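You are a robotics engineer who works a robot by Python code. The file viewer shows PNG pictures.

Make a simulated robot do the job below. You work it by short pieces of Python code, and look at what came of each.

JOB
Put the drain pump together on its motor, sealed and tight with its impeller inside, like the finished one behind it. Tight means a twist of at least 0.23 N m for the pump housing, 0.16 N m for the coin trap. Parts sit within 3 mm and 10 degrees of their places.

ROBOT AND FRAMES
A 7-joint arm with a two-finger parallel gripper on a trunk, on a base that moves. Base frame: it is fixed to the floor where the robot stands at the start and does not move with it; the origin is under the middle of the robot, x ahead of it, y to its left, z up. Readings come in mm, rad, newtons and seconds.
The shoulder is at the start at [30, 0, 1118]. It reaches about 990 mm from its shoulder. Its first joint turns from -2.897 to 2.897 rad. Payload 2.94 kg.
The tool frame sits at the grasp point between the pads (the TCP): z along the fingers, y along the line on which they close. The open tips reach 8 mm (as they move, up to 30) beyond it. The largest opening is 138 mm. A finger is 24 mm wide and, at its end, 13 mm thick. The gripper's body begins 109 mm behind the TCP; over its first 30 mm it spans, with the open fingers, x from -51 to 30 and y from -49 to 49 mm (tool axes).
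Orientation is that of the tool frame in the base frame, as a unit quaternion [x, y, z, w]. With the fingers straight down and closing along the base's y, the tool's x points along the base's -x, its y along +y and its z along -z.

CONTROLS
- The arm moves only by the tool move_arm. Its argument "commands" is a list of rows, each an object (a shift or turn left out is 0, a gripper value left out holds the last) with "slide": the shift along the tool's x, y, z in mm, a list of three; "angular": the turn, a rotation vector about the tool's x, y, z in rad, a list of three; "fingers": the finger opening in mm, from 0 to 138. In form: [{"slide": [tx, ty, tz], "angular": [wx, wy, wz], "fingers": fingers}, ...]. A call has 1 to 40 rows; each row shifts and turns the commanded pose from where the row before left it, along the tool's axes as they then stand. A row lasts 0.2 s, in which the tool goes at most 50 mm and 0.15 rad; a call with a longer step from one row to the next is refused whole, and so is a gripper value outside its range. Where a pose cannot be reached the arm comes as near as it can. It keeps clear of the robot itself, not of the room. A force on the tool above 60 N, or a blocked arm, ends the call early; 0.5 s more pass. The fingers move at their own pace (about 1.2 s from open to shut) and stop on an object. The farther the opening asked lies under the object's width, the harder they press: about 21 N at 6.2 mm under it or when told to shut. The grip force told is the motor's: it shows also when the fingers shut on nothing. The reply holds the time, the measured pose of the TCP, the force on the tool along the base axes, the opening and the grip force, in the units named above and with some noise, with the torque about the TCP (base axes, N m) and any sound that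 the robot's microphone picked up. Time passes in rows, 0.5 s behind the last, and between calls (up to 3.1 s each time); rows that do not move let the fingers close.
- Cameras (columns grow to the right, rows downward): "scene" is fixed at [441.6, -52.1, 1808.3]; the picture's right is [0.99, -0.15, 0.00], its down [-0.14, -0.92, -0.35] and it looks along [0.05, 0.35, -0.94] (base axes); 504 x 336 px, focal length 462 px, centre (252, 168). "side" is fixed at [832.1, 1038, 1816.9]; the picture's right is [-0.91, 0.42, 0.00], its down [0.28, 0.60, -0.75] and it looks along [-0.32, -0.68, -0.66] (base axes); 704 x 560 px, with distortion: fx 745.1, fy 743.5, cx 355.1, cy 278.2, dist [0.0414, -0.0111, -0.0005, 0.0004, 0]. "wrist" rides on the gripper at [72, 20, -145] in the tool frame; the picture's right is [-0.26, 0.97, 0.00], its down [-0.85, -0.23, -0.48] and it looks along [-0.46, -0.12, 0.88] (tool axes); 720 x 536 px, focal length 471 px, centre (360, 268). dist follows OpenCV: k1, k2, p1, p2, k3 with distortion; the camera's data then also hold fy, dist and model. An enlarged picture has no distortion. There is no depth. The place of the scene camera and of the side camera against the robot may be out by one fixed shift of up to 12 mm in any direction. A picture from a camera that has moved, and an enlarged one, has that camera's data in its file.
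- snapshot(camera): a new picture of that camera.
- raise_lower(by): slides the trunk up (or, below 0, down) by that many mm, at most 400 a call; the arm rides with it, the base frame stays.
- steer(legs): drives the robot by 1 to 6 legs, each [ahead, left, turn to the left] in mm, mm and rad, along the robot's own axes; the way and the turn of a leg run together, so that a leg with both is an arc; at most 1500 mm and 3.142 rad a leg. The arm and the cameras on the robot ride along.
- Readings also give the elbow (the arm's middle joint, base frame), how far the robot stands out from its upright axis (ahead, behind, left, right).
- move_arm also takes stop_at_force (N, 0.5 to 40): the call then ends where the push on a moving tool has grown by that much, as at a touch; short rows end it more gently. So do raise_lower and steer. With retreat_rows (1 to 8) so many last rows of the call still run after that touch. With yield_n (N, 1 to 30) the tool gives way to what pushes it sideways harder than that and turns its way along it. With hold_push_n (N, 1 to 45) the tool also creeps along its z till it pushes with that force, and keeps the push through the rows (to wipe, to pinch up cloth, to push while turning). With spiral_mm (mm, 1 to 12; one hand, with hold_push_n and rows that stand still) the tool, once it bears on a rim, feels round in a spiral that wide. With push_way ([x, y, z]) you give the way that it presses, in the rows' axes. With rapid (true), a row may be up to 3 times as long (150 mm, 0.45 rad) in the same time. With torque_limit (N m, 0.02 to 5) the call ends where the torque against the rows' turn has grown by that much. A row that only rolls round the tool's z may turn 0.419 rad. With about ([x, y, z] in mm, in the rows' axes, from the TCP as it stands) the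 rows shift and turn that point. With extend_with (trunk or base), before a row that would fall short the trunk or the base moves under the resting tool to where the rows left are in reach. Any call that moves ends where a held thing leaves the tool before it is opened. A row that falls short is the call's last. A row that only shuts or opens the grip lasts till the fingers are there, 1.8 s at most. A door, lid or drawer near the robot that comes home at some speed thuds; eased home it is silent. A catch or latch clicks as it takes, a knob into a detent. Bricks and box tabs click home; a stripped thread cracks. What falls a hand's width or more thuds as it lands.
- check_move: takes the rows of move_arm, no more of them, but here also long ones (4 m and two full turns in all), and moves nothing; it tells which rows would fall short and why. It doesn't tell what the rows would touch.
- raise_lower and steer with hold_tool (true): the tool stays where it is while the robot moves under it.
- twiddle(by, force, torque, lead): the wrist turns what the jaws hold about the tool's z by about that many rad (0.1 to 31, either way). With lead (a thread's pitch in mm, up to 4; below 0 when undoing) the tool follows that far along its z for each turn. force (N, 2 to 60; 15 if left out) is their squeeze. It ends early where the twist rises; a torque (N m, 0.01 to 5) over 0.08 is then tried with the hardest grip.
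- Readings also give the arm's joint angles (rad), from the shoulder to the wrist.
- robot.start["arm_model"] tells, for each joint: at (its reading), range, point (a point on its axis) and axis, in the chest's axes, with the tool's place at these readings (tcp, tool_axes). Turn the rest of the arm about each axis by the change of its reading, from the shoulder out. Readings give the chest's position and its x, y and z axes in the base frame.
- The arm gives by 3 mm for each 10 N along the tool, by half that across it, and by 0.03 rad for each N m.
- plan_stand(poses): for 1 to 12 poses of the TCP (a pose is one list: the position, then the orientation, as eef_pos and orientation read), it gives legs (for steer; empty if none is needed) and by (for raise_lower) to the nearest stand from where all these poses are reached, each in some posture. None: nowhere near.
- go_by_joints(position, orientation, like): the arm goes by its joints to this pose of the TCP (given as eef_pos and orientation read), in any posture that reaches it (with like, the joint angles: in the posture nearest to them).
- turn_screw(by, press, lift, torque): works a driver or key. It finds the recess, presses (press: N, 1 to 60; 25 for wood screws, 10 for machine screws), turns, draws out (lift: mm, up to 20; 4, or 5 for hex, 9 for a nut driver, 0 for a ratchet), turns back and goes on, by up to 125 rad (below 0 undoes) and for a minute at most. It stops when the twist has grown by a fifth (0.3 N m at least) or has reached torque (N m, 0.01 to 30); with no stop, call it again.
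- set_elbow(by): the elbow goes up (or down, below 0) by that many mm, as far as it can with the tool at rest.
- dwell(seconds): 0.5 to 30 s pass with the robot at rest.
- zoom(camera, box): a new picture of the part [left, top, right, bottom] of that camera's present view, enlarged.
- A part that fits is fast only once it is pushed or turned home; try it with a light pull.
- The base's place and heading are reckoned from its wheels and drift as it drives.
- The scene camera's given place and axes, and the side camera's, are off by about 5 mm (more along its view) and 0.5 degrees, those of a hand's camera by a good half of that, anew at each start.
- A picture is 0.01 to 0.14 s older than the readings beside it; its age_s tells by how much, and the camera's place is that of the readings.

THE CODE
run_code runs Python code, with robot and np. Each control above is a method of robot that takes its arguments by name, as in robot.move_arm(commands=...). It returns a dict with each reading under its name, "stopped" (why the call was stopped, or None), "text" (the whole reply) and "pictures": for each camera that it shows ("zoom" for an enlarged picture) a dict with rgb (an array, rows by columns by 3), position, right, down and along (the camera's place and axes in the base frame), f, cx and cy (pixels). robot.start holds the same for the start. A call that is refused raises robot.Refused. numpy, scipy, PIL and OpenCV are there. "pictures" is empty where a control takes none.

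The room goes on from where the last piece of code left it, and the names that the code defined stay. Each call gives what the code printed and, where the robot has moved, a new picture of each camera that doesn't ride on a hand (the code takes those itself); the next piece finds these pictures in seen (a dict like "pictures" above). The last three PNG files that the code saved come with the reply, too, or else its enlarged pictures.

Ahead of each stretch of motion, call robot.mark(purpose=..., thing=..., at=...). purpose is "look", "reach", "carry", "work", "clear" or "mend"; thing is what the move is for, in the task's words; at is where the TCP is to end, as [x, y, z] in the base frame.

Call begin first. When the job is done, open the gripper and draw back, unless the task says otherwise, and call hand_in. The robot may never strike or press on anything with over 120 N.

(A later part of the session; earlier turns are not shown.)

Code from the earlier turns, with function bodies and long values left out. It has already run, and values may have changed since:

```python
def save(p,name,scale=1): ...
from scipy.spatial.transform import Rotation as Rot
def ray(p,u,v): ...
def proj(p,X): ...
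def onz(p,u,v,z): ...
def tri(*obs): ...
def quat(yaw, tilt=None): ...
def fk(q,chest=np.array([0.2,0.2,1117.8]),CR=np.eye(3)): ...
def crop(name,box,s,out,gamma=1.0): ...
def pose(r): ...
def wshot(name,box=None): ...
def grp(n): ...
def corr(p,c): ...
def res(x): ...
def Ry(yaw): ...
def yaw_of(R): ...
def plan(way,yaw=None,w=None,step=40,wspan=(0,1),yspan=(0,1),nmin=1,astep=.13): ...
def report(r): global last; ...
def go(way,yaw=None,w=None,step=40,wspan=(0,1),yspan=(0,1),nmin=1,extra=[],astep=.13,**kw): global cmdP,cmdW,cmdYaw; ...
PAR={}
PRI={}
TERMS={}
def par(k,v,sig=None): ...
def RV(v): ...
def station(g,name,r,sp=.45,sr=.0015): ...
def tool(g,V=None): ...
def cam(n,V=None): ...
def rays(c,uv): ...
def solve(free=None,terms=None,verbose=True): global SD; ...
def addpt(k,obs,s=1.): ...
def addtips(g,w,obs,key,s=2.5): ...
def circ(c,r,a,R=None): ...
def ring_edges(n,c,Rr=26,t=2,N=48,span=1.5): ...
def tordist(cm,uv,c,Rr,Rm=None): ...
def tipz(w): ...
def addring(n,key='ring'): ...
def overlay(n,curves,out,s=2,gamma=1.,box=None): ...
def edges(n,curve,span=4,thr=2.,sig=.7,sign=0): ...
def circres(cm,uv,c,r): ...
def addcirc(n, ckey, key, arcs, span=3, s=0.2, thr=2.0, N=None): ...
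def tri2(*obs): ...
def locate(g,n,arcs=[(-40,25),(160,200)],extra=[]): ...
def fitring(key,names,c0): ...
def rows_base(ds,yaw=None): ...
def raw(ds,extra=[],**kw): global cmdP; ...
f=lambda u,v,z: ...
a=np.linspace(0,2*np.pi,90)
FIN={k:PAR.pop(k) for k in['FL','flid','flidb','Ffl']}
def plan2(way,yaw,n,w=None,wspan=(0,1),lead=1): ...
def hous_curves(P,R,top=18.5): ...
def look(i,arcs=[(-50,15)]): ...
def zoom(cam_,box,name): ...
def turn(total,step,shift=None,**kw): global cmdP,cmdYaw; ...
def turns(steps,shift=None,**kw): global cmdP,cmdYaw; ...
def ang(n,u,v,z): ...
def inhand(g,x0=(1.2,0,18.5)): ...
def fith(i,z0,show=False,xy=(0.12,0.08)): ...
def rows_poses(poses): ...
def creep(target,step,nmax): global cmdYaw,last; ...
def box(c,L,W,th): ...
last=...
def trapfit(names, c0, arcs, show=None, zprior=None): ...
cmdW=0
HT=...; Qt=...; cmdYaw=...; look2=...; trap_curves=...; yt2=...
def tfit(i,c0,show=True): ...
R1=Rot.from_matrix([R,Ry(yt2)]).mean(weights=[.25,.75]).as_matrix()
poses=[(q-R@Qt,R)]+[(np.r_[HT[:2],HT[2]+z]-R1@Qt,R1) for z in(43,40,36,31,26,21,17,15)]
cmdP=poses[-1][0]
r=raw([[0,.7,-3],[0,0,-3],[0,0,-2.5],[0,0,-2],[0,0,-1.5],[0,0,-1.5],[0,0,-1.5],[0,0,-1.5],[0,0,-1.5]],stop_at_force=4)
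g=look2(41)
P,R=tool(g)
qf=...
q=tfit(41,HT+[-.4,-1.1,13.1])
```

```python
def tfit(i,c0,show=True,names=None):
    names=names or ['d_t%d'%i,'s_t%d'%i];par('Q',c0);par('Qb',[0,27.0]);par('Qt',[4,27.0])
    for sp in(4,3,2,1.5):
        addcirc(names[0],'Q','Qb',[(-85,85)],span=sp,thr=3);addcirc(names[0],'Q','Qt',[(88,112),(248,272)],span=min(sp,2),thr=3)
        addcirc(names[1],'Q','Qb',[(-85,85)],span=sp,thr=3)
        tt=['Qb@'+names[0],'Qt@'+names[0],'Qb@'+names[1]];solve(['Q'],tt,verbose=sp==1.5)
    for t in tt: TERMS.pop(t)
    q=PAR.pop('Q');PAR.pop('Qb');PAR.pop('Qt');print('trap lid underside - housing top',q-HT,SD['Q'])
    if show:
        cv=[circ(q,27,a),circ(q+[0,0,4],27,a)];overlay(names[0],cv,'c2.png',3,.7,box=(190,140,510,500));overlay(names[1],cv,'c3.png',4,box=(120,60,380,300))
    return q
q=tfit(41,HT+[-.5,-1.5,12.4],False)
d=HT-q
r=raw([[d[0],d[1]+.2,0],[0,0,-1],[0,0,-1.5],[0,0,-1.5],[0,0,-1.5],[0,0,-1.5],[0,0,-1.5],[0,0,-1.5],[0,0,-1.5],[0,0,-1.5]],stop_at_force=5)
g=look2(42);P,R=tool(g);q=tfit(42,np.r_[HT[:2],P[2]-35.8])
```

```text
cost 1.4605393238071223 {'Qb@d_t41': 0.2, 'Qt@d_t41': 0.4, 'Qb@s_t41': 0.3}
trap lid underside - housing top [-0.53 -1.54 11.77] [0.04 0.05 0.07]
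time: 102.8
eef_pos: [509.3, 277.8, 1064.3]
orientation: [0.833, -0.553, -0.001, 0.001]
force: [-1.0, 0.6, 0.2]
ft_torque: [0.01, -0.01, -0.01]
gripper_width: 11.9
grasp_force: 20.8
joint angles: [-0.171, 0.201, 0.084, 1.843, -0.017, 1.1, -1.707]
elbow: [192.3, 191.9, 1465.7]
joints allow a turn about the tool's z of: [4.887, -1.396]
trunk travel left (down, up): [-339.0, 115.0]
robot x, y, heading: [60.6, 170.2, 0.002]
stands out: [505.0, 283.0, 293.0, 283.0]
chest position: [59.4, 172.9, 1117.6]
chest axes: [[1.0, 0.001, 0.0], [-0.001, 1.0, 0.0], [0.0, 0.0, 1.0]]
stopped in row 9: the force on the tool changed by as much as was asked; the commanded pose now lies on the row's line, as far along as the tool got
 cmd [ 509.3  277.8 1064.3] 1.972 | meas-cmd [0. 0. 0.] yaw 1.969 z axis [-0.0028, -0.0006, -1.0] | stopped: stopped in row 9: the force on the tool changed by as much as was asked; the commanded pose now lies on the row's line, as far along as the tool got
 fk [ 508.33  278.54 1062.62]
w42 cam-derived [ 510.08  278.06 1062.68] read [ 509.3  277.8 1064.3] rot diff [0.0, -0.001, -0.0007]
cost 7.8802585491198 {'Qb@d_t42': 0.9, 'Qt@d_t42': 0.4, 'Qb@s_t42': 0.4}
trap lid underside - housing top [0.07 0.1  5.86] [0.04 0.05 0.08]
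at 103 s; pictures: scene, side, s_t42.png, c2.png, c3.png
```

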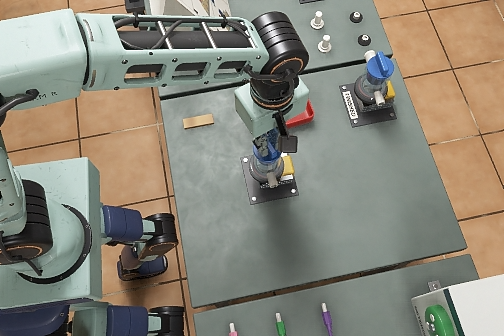

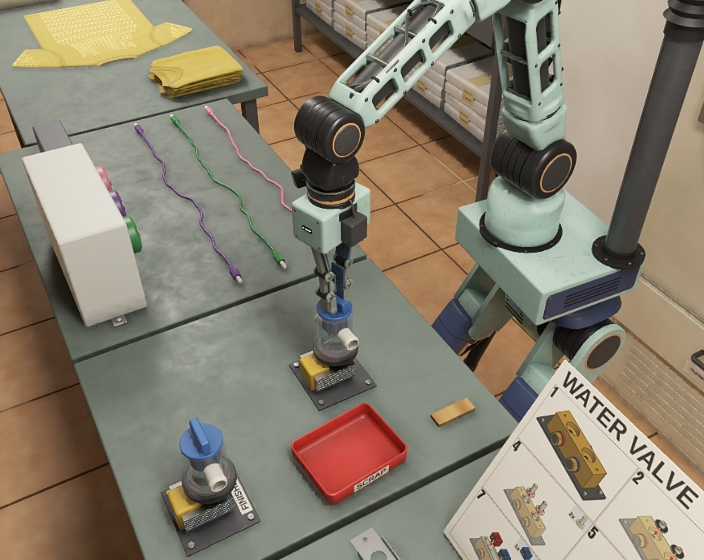

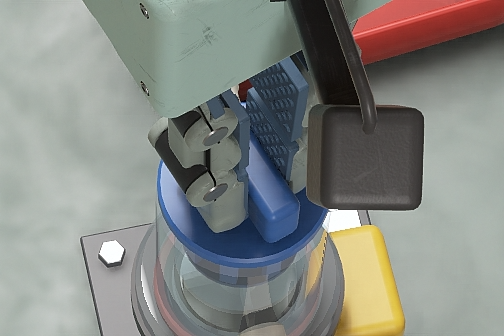

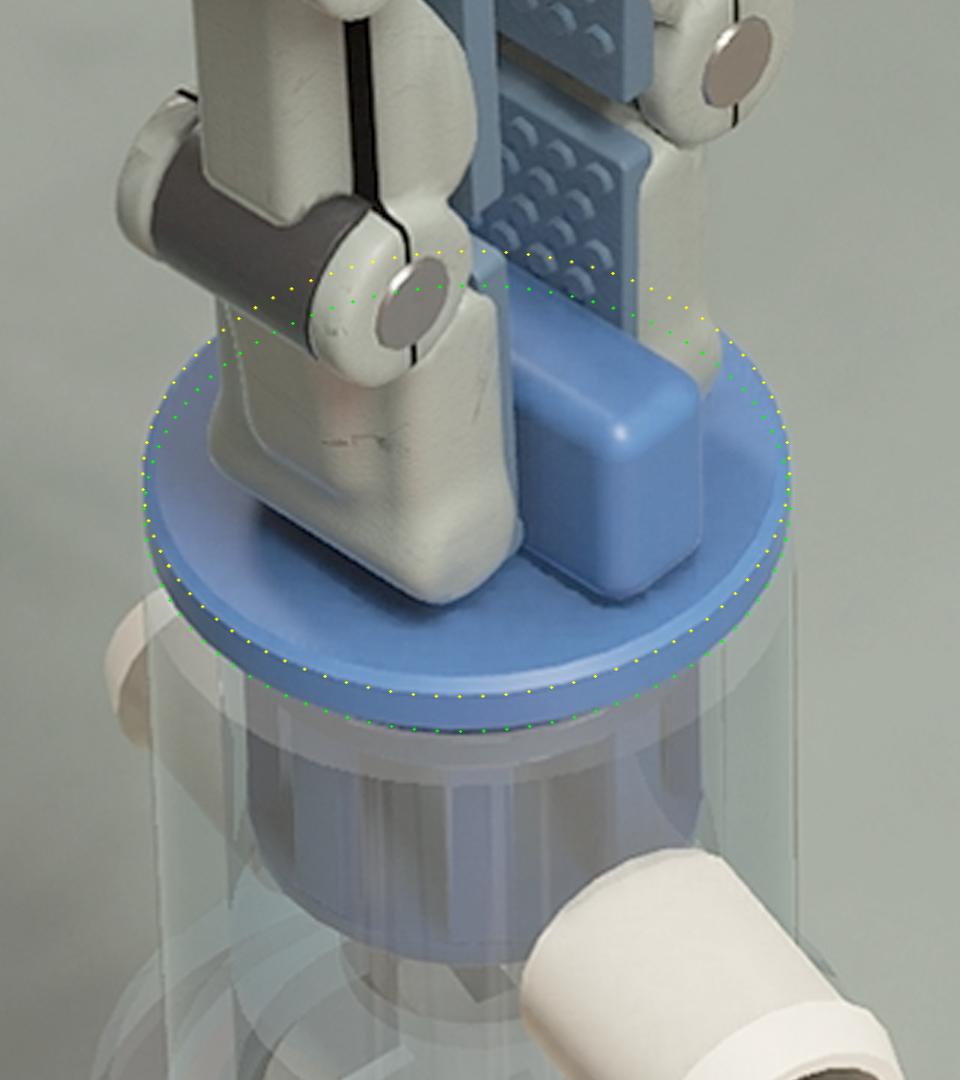

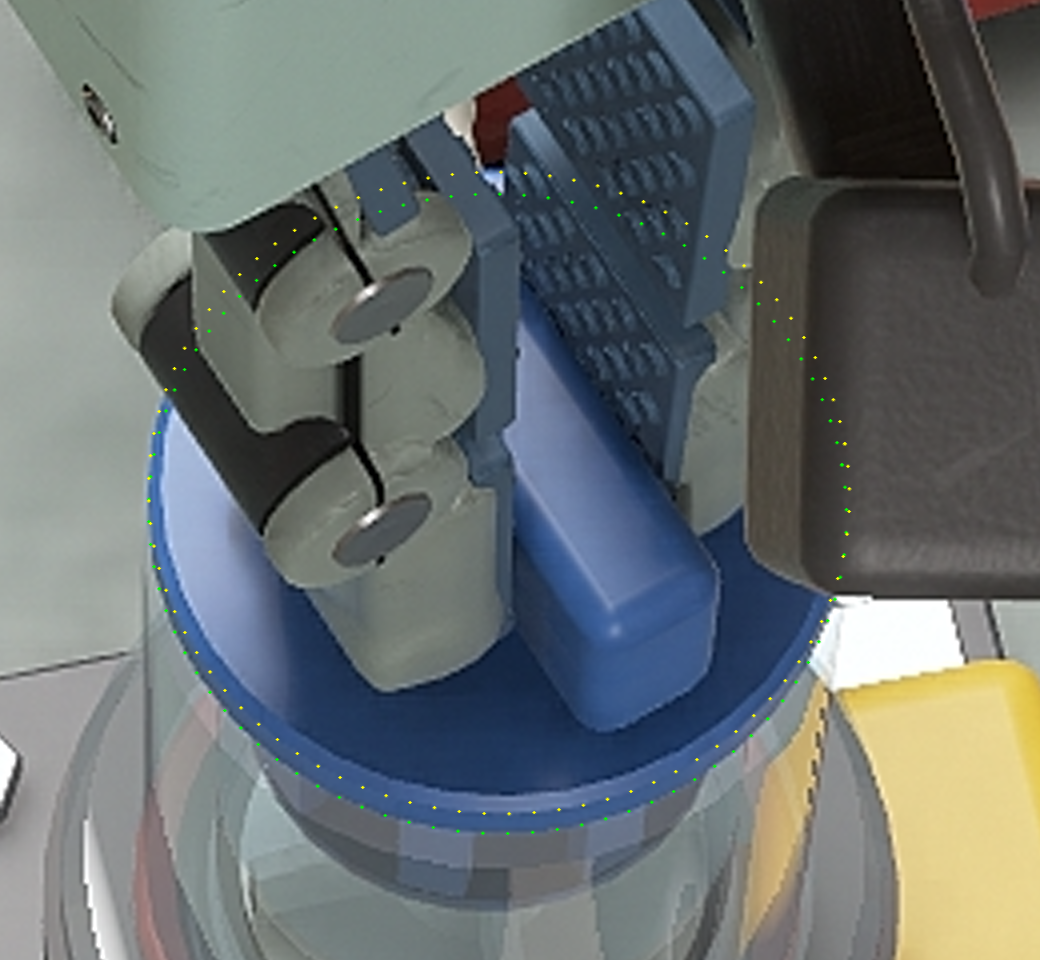

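```python
robot.mark(purpose='work',thing='coin trap',at=[509.7,277.7,1057.6])
TR=[(yaw_of(tool('w42')[1]),(q-HT)[2])]
r=turns([.08,.12,.12],hold_push_n=5,torque_limit=.12)
g=look2(43);q=tfit(43,q-[0,0,.25],False);TR.append((cmdYaw,(q-HT)[2]))
if not r['stopped']:
    r=turns([.15]*7,hold_push_n=5,torque_limit=.12)
    g=look2(44);q=tfit(44,q-[0,0,.8]);TR.append((cmdYaw,(q-HT)[2]))
print(np.array(TR).round(3).tolist())
qf=tfit(0,FIN['FL']-[0,0,4.5],False,names=['d_fin2','s_fin2'])
```

```text
time: 103.8
eef_pos: [509.3, 277.9, 1064.2]
orientation: [0.737, -0.675, 0.0, 0.001]
force: [-0.4, -1.9, 5.8]
ft_torque: [0.18, 0.06, 0.01]
gripper_width: 11.9
grasp_force: 21.0
joint angles: [-0.201, 0.204, 0.052, 1.841, -0.014, 1.1, -1.398]
elbow: [192.8, 198.1, 1464.2]
joints allow a turn about the tool's z of: [4.538, -1.745]
trunk travel left (down, up): [-339.0, 115.0]
robot x, y, heading: [60.6, 170.1, 0.002]
stands out: [499.0, 283.0, 293.0, 283.0]
chest position: [59.0, 172.7, 1117.7]
chest axes: [[1.0, 0.0009, 0.0004], [-0.0009, 1.0, 0.0003], [-0.0004, -0.0003, 1.0]]
 cmd [ 509.3  277.9 1064.2] 1.652 | meas-cmd [0. 0. 0.] yaw 1.659 z axis [-0.0014, -0.0015, -1.0] | stopped: None
 fk [ 508.61  278.23 1062.13]
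w43 cam-derived [ 509.38  277.68 1062.24] read [ 509.3  277.9 1064.2] rot diff [-0.0004, 0.0001, -0.0022]
cost 4.628968442634334 {'Qb@d_t43': 0.7, 'Qt@d_t43': 0.2, 'Qb@s_t43': 0.3}
trap lid underside - housing top [0.06 0.12 5.89] [0.04 0.05 0.08]
time: 105.6
eef_pos: [509.7, 277.8, 1061.4]
orientation: [-0.298, 0.955, -0.001, -0.001]
force: [-1.0, -1.4, 4.0]
ft_torque: [-0.02, 0.08, 0.02]
gripper_width: 11.9
grasp_force: 21.2
joint angles: [-0.295, 0.202, -0.054, 1.845, 0.009, 1.096, -0.365]
elbow: [192.3, 201.3, 1464.5]
joints allow a turn about the tool's z of: [3.491, -2.793]
trunk travel left (down, up): [-339.0, 115.0]
robot x, y, heading: [60.6, 170.1, 0.002]
stands out: [501.0, 283.0, 293.0, 283.0]
chest position: [59.0, 172.7, 1117.7]
chest axes: [[1.0, 0.001, 0.0004], [-0.001, 1.0, 0.0003], [-0.0004, -0.0003, 1.0]]
 cmd [ 509.7  277.8 1061.4] 0.602 | meas-cmd [0. 0. 0.] yaw 0.605 z axis [-0.0013, -0.0025, -1.0] | stopped: None
 fk [ 508.12  278.21 1061.69]
w44 cam-derived [ 509.25  277.14 1062.91] read [ 509.7  277.8 1061.4] rot diff [0.0009, -0.002, -0.0017]
cost 1.0417600840368122 {'Qb@d_t44': 0.2, 'Qt@d_t44': 0.2, 'Qb@s_t44': 0.2}
trap lid underside - housing top [0.03 0.06 5.43] [0.04 0.05 0.07]
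[[1.969, 5.861], [1.652, 5.888], [0.602, 5.433]]
cost 7.4063340019653054 {'Qb@d_fin2': 0.8, 'Qt@d_fin2': 0.2, 'Qb@s_fin2': 0.7}
trap lid underside - housing top [251.12 147.22  -0.06] [0.04 0.06 0.08]
at 106 s; pictures: scene, side, s_t44.png, c2.png, c3.png
```

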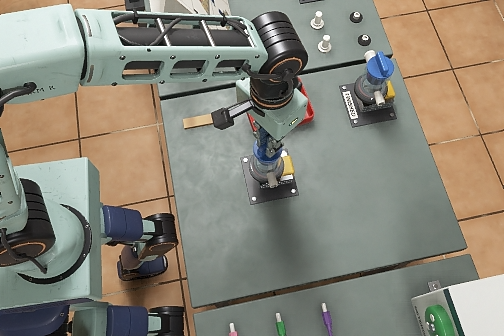

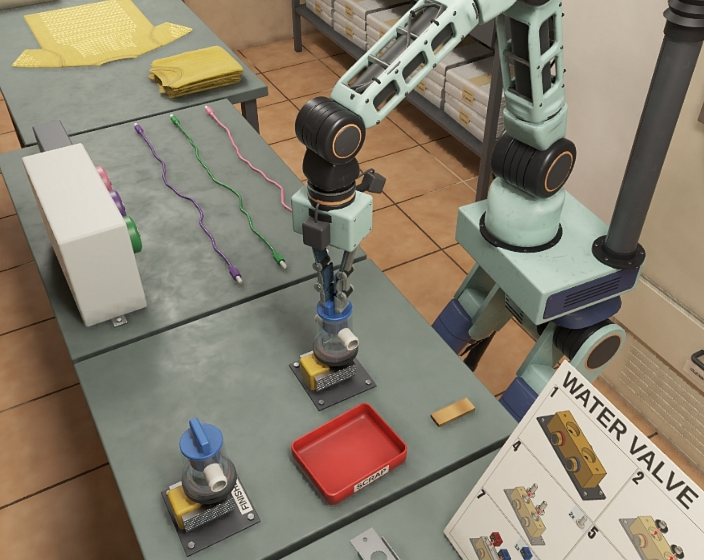

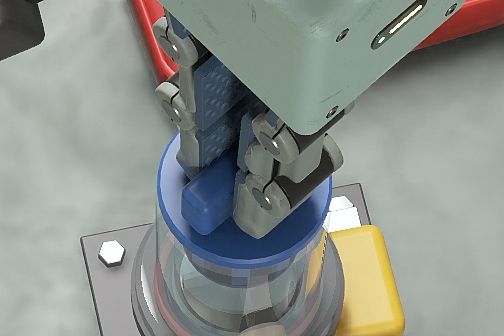

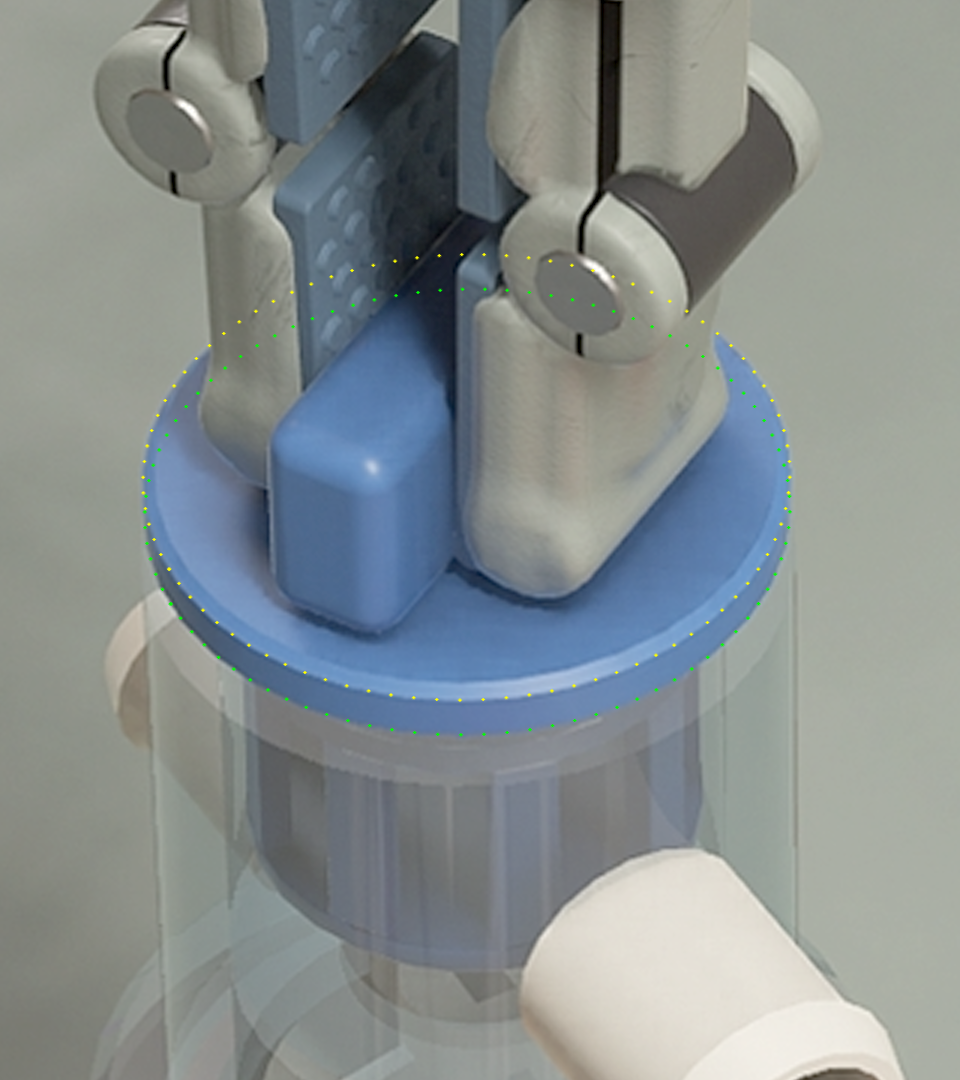

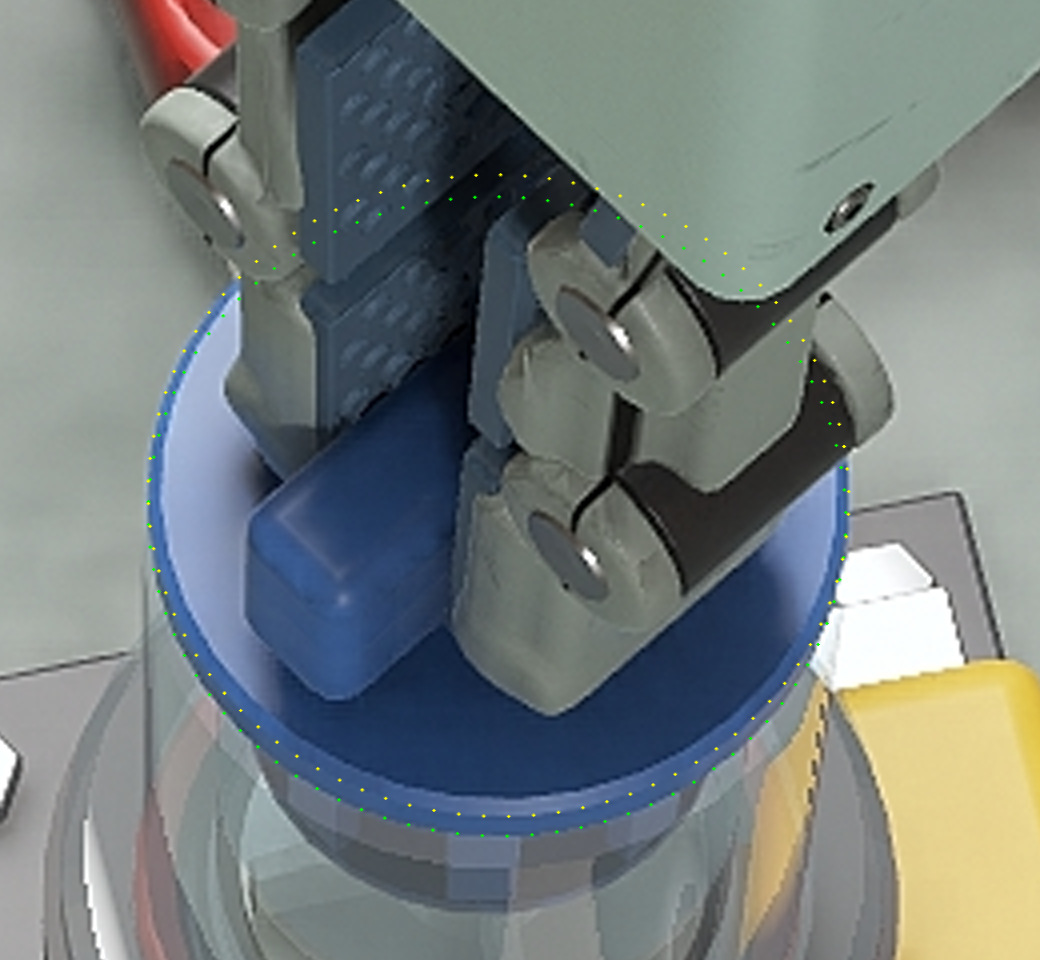

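```python
r=turns([.15]+[.3]*9+[.2,.1],hold_push_n=4,torque_limit=.15)
g=look2(45);q=tfit(45,q-[0,0,1.5]);TR.append((cmdYaw,(q-HT)[2]));print(np.array(TR).round(3).tolist())
```

```text
time: 108.5
eef_pos: [509.6, 277.9, 1061.6]
orientation: [0.957, 0.291, -0.001, 0.001]
force: [-0.8, -1.4, 3.6]
ft_torque: [-0.01, -0.02, 0.01]
gripper_width: 11.9
grasp_force: 21.3
joint angles: [-0.588, 0.218, -0.391, 1.847, 0.089, 1.096, 2.716]
elbow: [188.7, 220.1, 1463.4]
joints allow a turn about the tool's z of: [0.349, -5.934]
trunk travel left (down, up): [-339.0, 115.0]
robot x, y, heading: [60.6, 170.2, 0.002]
stands out: [542.0, 283.0, 293.0, 283.0]
chest position: [59.1, 172.7, 1117.7]
chest axes: [[1.0, 0.001, 0.0004], [-0.001, 1.0, 0.0004], [-0.0004, -0.0004, 1.0]]
 cmd [ 509.6  277.9 1061.6] -2.548 | meas-cmd [0. 0. 0.] yaw -2.551 z axis [-0.0013, -0.0025, -1.0] | stopped: None
 fk [ 508.22  277.76 1060.19]
w45 cam-derived [ 509.29  277.9  1061.28] read [ 509.6  277.9 1061.6] rot diff [-0.0007, 0.0003, -0.0004]
cost 0.9054051726088836 {'Qb@d_t45': 0.1, 'Qt@d_t45': 0.2, 'Qb@s_t45': 0.3}
trap lid underside - housing top [0.05 0.07 3.9 ] [0.04 0.05 0.07]
[[1.969, 5.861], [1.652, 5.888], [0.602, 5.433], [-2.548, 3.903]]
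at 108 s; pictures: scene, side, s_t45.png, c2.png, c3.png
```

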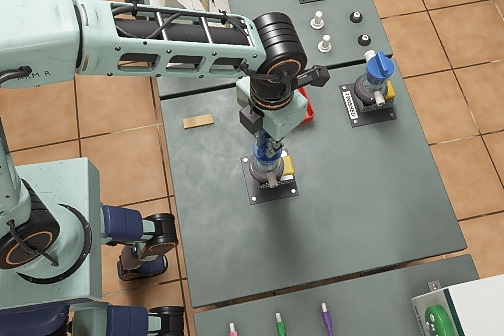

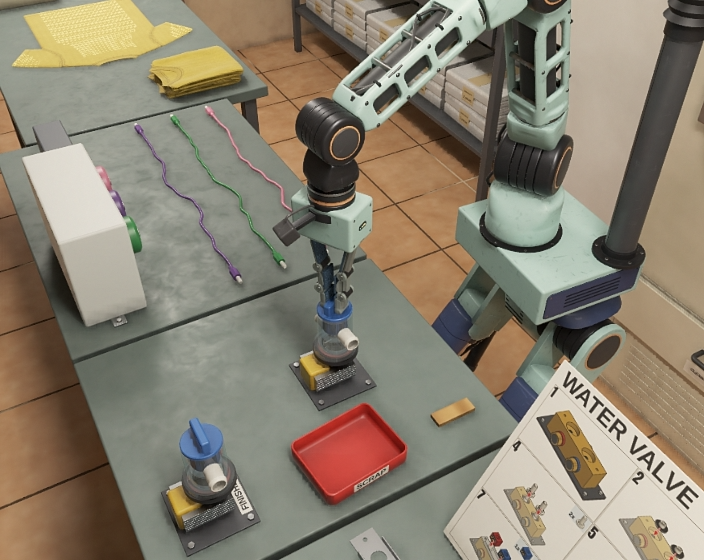

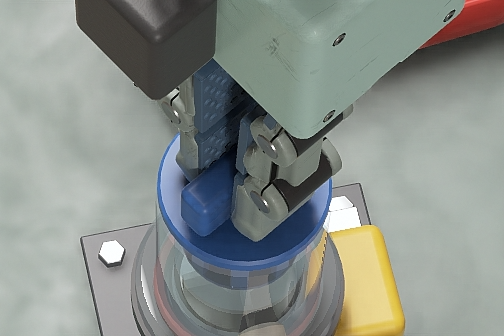

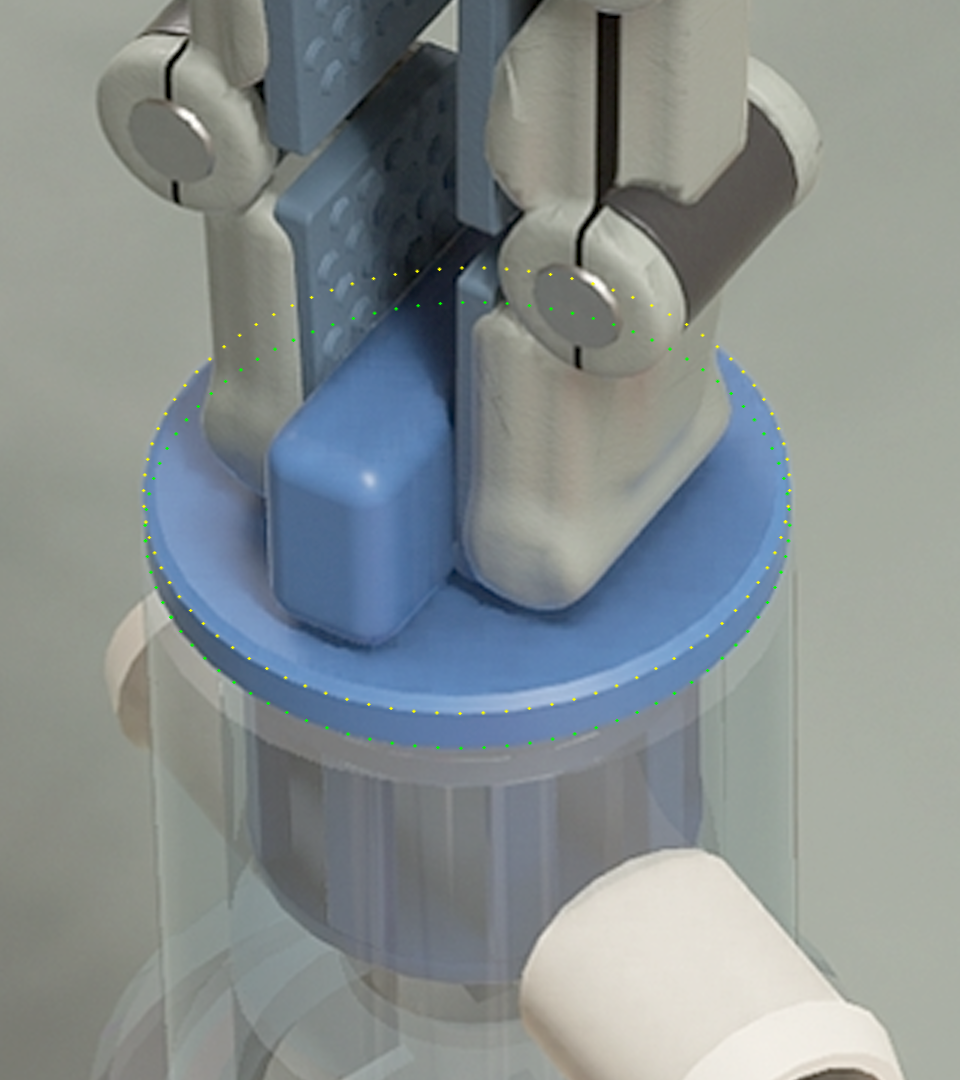

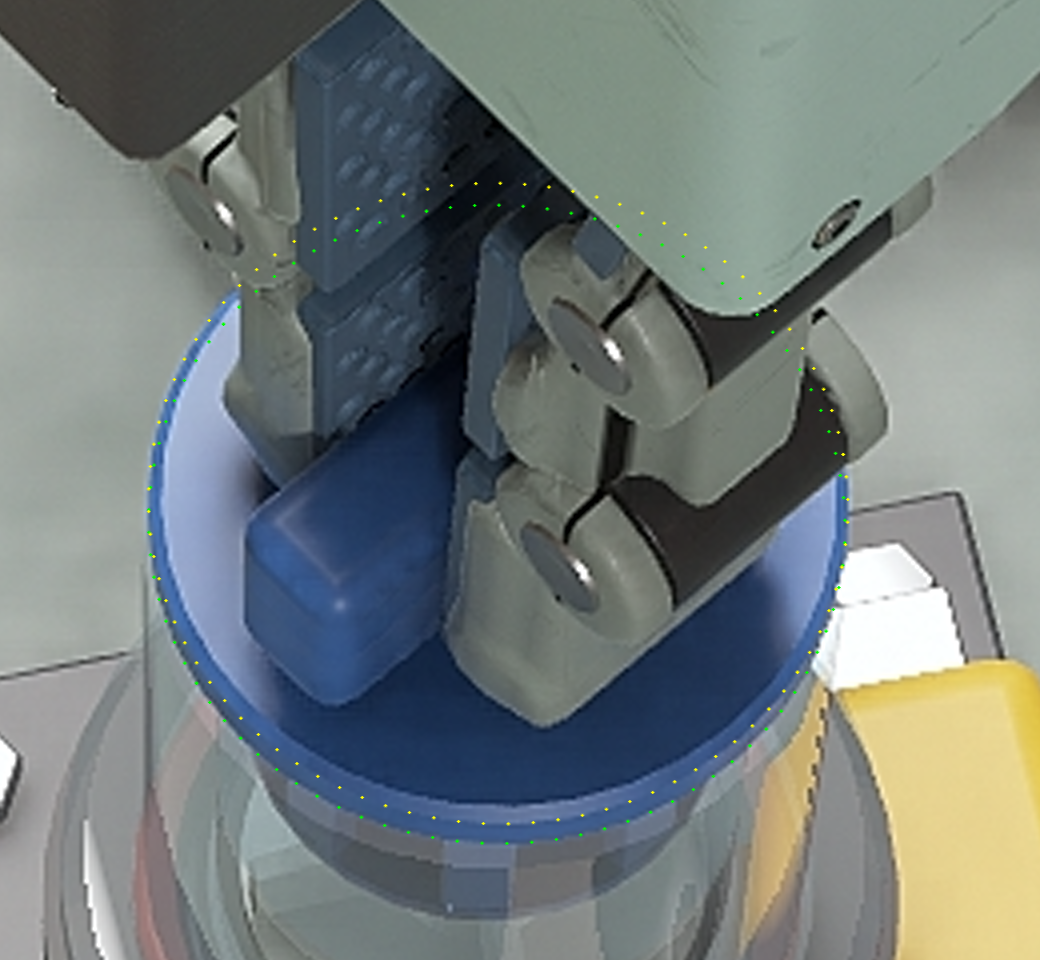

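```python
def rewind(shift=(0,0),up=3.):
    global cmdYaw,cmdW,cmdP
    R=Ry(cmdYaw);st_=np.array([.2,.38,.4,.4,.4,.4,.4,.38,0]);st_[-1]=np.pi-st_.sum()
    rows=[{'slide':(R.T@[shift[0],shift[1],up]).tolist(),'fingers':18},{'fingers':56}]+[{'angular':[0,0,-float(x)]} for x in st_]
    r=robot.move_arm(commands=rows);cmdYaw+=np.pi;cmdW=56;cmdP=np.r_[HT[:2],pose(r)[0][2]];report(r);return r
def trap_in_tool(g,q):
    P,R=tool(g);n=g+'_h';par('Q',q,[50,50,.3]);par('Qt',[4,27.0])
    for sp in(5,3,2):
        addcirc(n,'Q','Qt',[(125,215)],span=sp,thr=3);par('Qb',[0,27.0]);addcirc(n,'Q','Qb',[(-60,35)],span=sp,thr=3)
        solve(['Q'],['Qt@'+n,'Qb@'+n],verbose=sp==2)
    TERMS.pop('Qt@'+n);TERMS.pop('Qb@'+n);c=PAR.pop('Q');PAR.pop('Qt');PAR.pop('Qb');PRI.pop('Q')
    e=R.T@(c-P);print('trap in tool',e);overlay(n,[circ(c,27,a),circ(c+[0,0,4],27,a),box(c+[0,0,24],44,12,yaw_of(R))],'c1.png',2,box=(130,60,600,520));return e
r=rewind((-.3,-.5))
g=look2(46);q=tfit(46,q);e=trap_in_tool(g,q)
```

```text
time: 111.5
eef_pos: [510.7, 278.5, 1062.1]
orientation: [-0.295, 0.955, 0.0, 0.003]
force: [-0.1, 0.3, -0.3]
ft_torque: [0.0, -0.02, -0.03]
gripper_width: 56.1
grasp_force: 0.0
joint angles: [-0.255, 0.197, -0.01, 1.85, 0.0, 1.089, -0.354]
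elbow: [189.4, 198.5, 1464.6]
joints allow a turn about the tool's z of: [3.491, -2.793]
trunk travel left (down, up): [-339.0, 115.0]
robot x, y, heading: [60.6, 170.2, 0.002]
stands out: [500.0, 283.0, 293.0, 283.0]
chest position: [59.4, 172.9, 1117.7]
chest axes: [[1.0, 0.001, -0.0001], [-0.001, 1.0, 0.0001], [0.0001, -0.0001, 1.0]]
 cmd [ 509.75  277.76 1062.1 ] 0.594 | meas-cmd [0.95 0.74 0.  ] yaw 0.599 z axis [0.0057, 0.0018, -1.0] | stopped: None
 fk [ 508.72  278.1  1061.86]
w46 cam-derived [ 510.65  277.66 1061.6 ] read [ 510.7  278.5 1062.1] rot diff [-0.0015, -0.0013, 0.0005]
cost 2.9360438455852513 {'Qb@d_t46': 0.2, 'Qt@d_t46': 0.5, 'Qb@s_t46': 0.5}
trap lid underside - housing top [ 0.06 -0.03  3.87] [0.05 0.06 0.08]
cost 2.245009491644292 {'Qt@w46_h': 0.4, 'Qb@w46_h': 0.5}
trap in tool [ 0.71  0.59 37.17]
at 111 s; pictures: scene, side, c2.png, c3.png, c1.png
```

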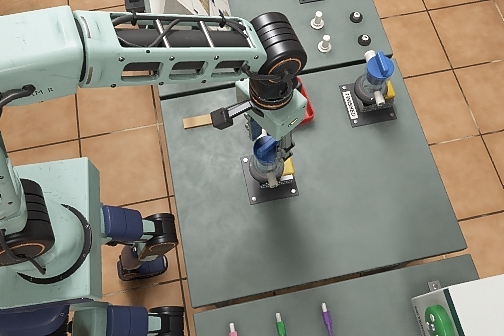

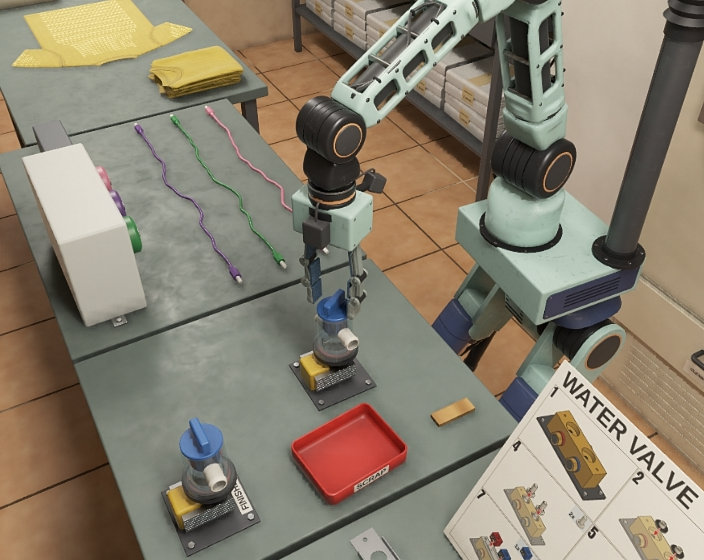

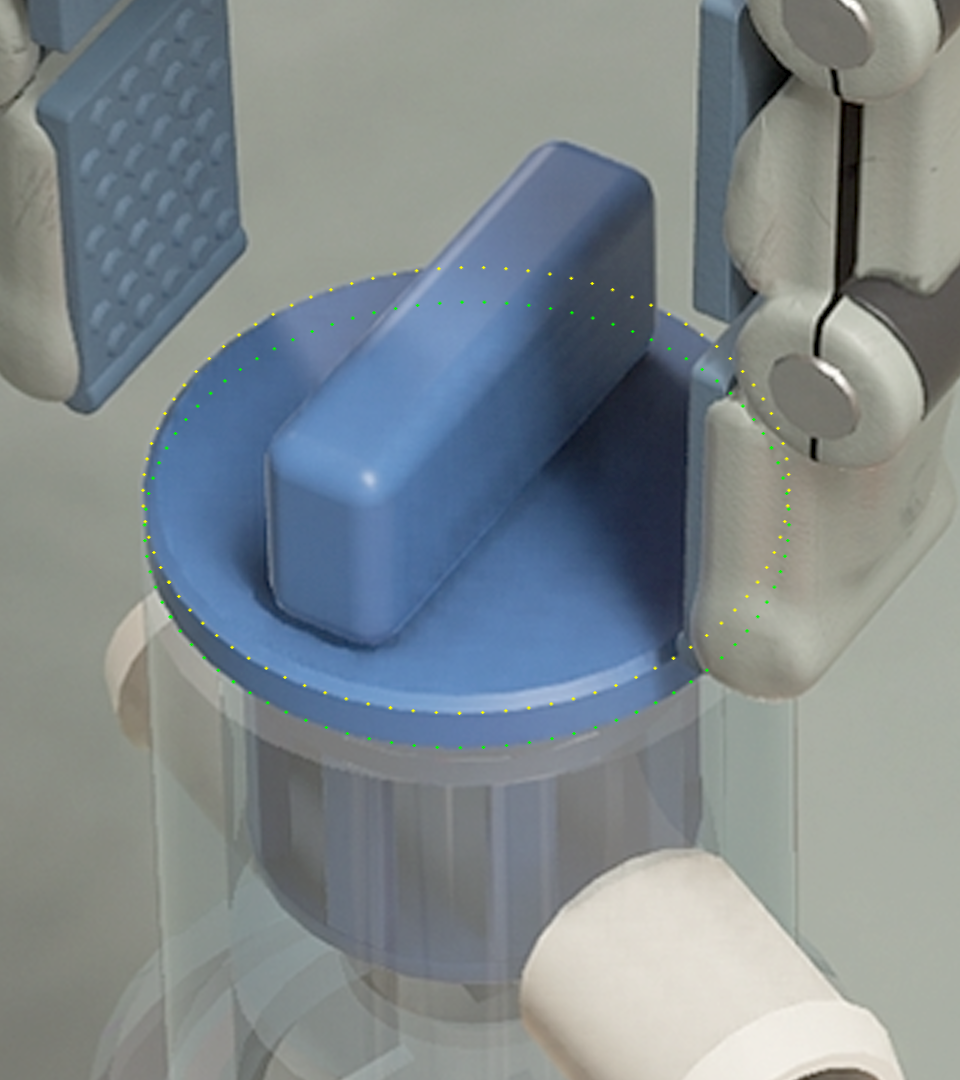

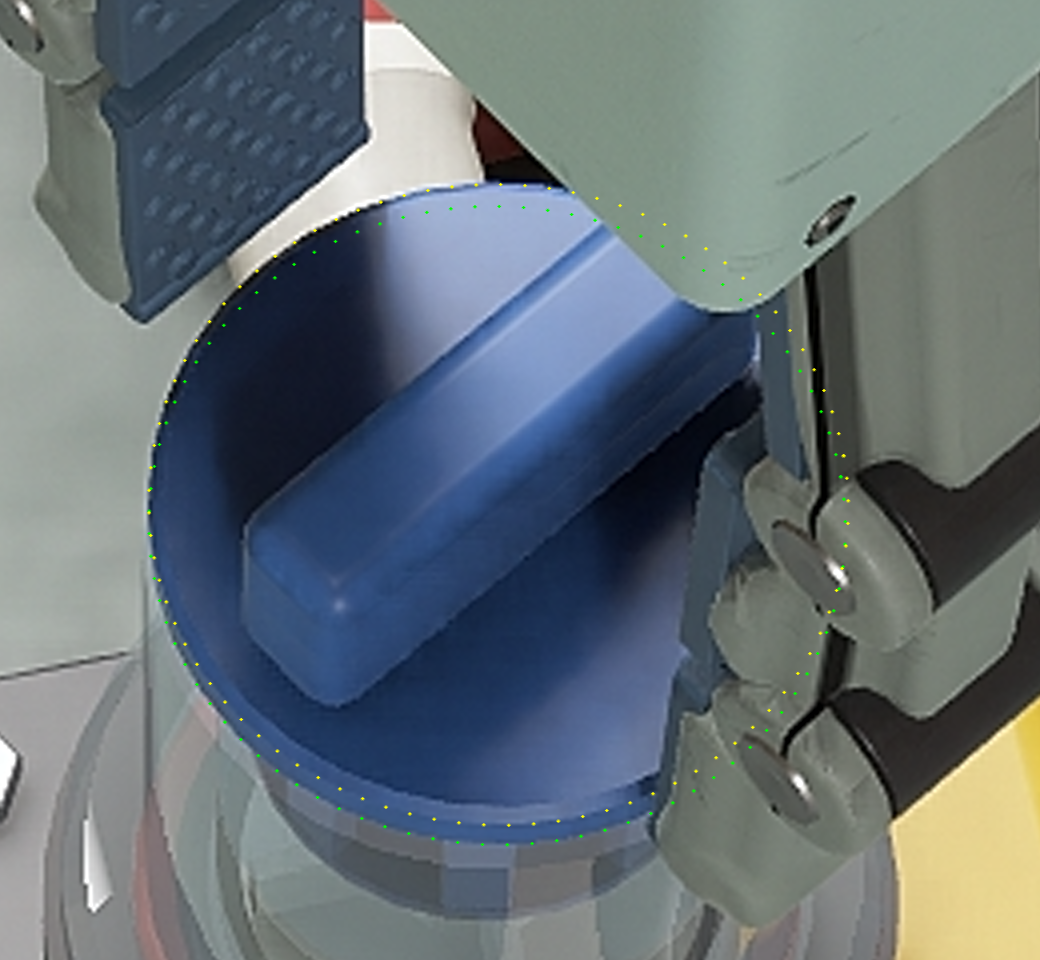

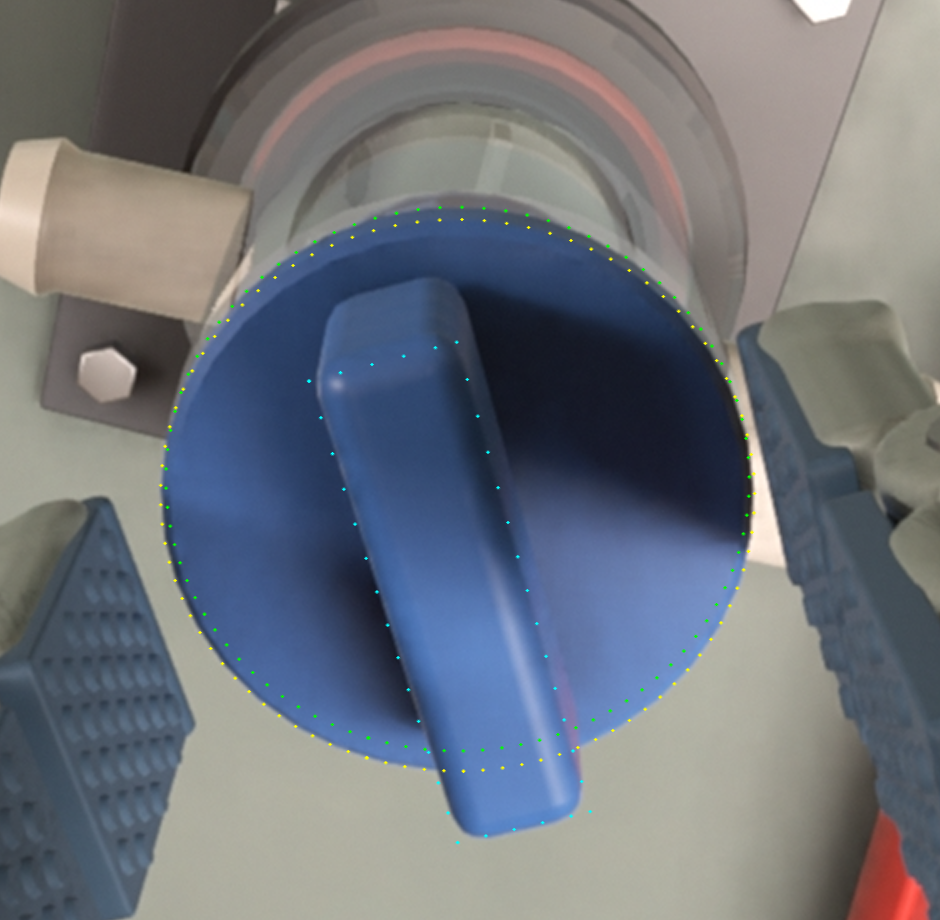

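```python
def regrip(g,e):
    global cmdW,last
    P,R=tool(g);fix=Rot.from_matrix(R.T@Ry(yaw_of(R))).as_rotvec()*.5
    d=np.clip(e[:2]-np.cross(fix,[0,0,37.])[:2],-1.5,1.5)*.7
    r=robot.move_arm(commands=[{'slide':[float(d[0]),float(d[1]),0],'angular':[float(fix[0]),float(fix[1]),0],'fingers':30},{'fingers':0}]);cmdW=0;last=r
    print('grip',r['gripper_width'],r['grasp_force'],r['force'],r['ft_torque']);return r
stroke=[.15]+[.3]*9+[.2,.0916]
i=47
for k in range(2):
    r=regrip(g,e)
    if not 10<r['gripper_width']<13: break
    r=turns(stroke,hold_push_n=4,torque_limit=.15)
    g=look2(i);q=tfit(i,q-[0,0,1.5]);i+=1;TR.append((cmdYaw,(q-HT)[2]))
    if r['stopped']: break
    F=np.array(r['force']);r=rewind(np.clip(F[:2]*.25,-1,1))
    g=look2(i);q=tfit(i,q);e=trap_in_tool(g,q);i+=1
    if np.linalg.norm(e[:2])>2.5: break
print(np.array(TR).round(3).tolist())
```

```text
grip 12.1 20.8 [0.6, 0.4, -0.5] [0.0, -0.02, 0.03]
time: 115.3
eef_pos: [510.2, 277.5, 1061.0]
orientation: [0.956, 0.292, -0.001, 0.001]
force: [-0.3, -0.9, 3.1]
ft_torque: [0.02, 0.03, 0.03]
gripper_width: 12.1
grasp_force: 21.0
joint angles: [-0.552, 0.215, -0.349, 1.847, 0.08, 1.094, 2.723]
elbow: [189.2, 217.8, 1463.5]
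joints allow a turn about the tool's z of: [0.349, -5.934]
trunk travel left (down, up): [-339.0, 115.0]
robot x, y, heading: [60.6, 170.2, 0.002]
stands out: [542.0, 283.0, 293.0, 283.0]
chest position: [59.2, 172.8, 1117.7]
chest axes: [[1.0, 0.001, 0.0002], [-0.001, 1.0, 0.0002], [-0.0002, -0.0002, 1.0]]
 cmd [ 510.2  277.5 1061. ] -2.548 | meas-cmd [0. 0. 0.] yaw -2.549 z axis [-0.0013, -0.0025, -1.0] | stopped: None
 fk [ 508.55  278.43 1060.07]
w47 cam-derived [ 509.48  279.5  1061.76] read [ 510.2  277.5 1061. ] rot diff [0.0011, -0.0009, -0.0034]
cost 1.0353425545395174 {'Qb@d_t47': 0.1, 'Qt@d_t47': 0.2, 'Qb@s_t47': 0.3}
trap lid underside - housing top [-0.   -0.01  2.4 ] [0.04 0.05 0.07]
time: 118.3
eef_pos: [509.7, 276.6, 1063.8]
orientation: [-0.295, 0.955, 0.0, 0.001]
force: [0.3, -0.4, -0.1]
ft_torque: [-0.01, -0.01, -0.02]
gripper_width: 55.9
grasp_force: 0.0
joint angles: [-0.225, 0.199, 0.023, 1.847, -0.007, 1.094, -0.349]
elbow: [193.5, 196.7, 1467.9]
joints allow a turn about the tool's z of: [3.491, -2.793]
trunk travel left (down, up): [-339.0, 115.0]
robot x, y, heading: [60.6, 170.2, 0.002]
stands out: [500.0, 283.0, 293.0, 283.0]
chest position: [59.4, 173.0, 1117.7]
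chest axes: [[1.0, 0.001, 0.0], [-0.001, 1.0, 0.0], [0.0, 0.0, 1.0]]
 cmd [ 509.75  277.76 1063.8 ] 0.594 | meas-cmd [-0.05 -1.16  0.  ] yaw 0.599 z axis [0.0019, 0.0006, -1.0] | stopped: None
 fk [ 508.55  277.83 1062.03]
w48 cam-derived [ 510.7   276.76 1061.55] read [ 509.7  276.6 1063.8] rot diff [-0.0026, 0.0004, 0.0023]
cost 2.217647470075928 {'Qb@d_t48': 0.2, 'Qt@d_t48': 0.7, 'Qb@s_t48': 0.3}
trap lid underside - housing top [ 0.05 -0.01  2.4 ] [0.05 0.06 0.08]
cost 0.6249304351952185 {'Qt@w48_h': 0.2, 'Qb@w48_h': 0.3}
trap in tool [-0.14 -0.01 39.12]
grip 12.0 20.6 [1.3, -1.1, -1.1] [-0.02, 0.01, 0.0]
time: 122.4
eef_pos: [509.2, 278.8, 1062.3]
orientation: [0.957, 0.291, 0.0, 0.001]
force: [0.2, 1.8, 2.7]
ft_torque: [0.13, 0.01, 0.07]
gripper_width: 12.0
grasp_force: 20.9
joint angles: [-0.522, 0.211, -0.316, 1.848, 0.072, 1.094, 2.733]
elbow: [188.3, 218.5, 1462.4]
joints allow a turn about the tool's z of: [0.349, -5.934]
trunk travel left (down, up): [-339.0, 115.0]
robot x, y, heading: [60.6, 170.2, 0.002]
stands out: [542.0, 283.0, 293.0, 283.0]
chest position: [59.3, 173.2, 1117.7]
chest axes: [[1.0, 0.0011, 0.0001], [-0.0011, 1.0, -0.0002], [-0.0001, 0.0002, 1.0]]
 cmd [ 509.2  278.8 1062.3] -2.548 | meas-cmd [0. 0. 0.] yaw -2.551 z axis [0.0006, -0.0019, -1.0] | stopped: None
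 fk [ 508.34  278.25 1060.45]
w49 cam-derived [ 509.29  279.73 1061.61] read [ 509.2  278.8 1062.3] rot diff [0.0, 0.0002, -0.001]
cost 1.158847339270486 {'Qb@d_t49': 0.2, 'Qt@d_t49': 0.2, 'Qb@s_t49': 0.3}
trap lid underside - housing top [0.01 0.01 0.88] [0.04 0.05 0.07]
time: 125.4
eef_pos: [510.5, 277.7, 1062.7]
orientation: [-0.295, 0.955, -0.001, -0.001]
force: [-1.5, 0.2, -0.3]
ft_torque: [0.0, -0.01, -0.02]
gripper_width: 56.1
grasp_force: 0.0
joint angles: [-0.202, 0.202, 0.049, 1.845, -0.014, 1.098, -0.342]
elbow: [196.6, 196.1, 1463.4]
joints allow a turn about the tool's z of: [3.491, -2.793]
trunk travel left (down, up): [-339.0, 115.0]
robot x, y, heading: [60.6, 170.2, 0.002]
stands out: [501.0, 283.0, 293.0, 283.0]
chest position: [59.4, 173.0, 1117.7]
chest axes: [[1.0, 0.001, -0.0001], [-0.001, 1.0, 0.0], [0.0001, 0.0, 1.0]]
 cmd [ 509.75  277.76 1062.7 ] 0.594 | meas-cmd [ 0.75 -0.06  0.  ] yaw 0.599 z axis [-0.0013, -0.0025, -1.0] | stopped: None
 fk [ 508.21  277.4  1061.42]
w50 cam-derived [ 509.6   276.79 1063.66] read [ 510.5  277.7 1062.7] rot diff [-0.0013, 0.0008, 0.0006]
cost 3.720097409594649 {'Qb@d_t50': 0.4, 'Qt@d_t50': 0.3, 'Qb@s_t50': 0.6}
trap lid underside - housing top [ 0.04 -0.01  0.87] [0.05 0.06 0.07]
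cost 1.1180074434379694 {'Qt@w50_h': 0.3, 'Qb@w50_h': 0.4}
trap in tool [-0.03  0.19 40.92]
[[1.969, 5.861], [1.652, 5.888], [0.602, 5.433], [-2.548, 3.903], [-2.548, 2.404], [-2.548, 0.878]]
at 125 s; pictures: scene, side, c2.png, c3.png, c1.png
```

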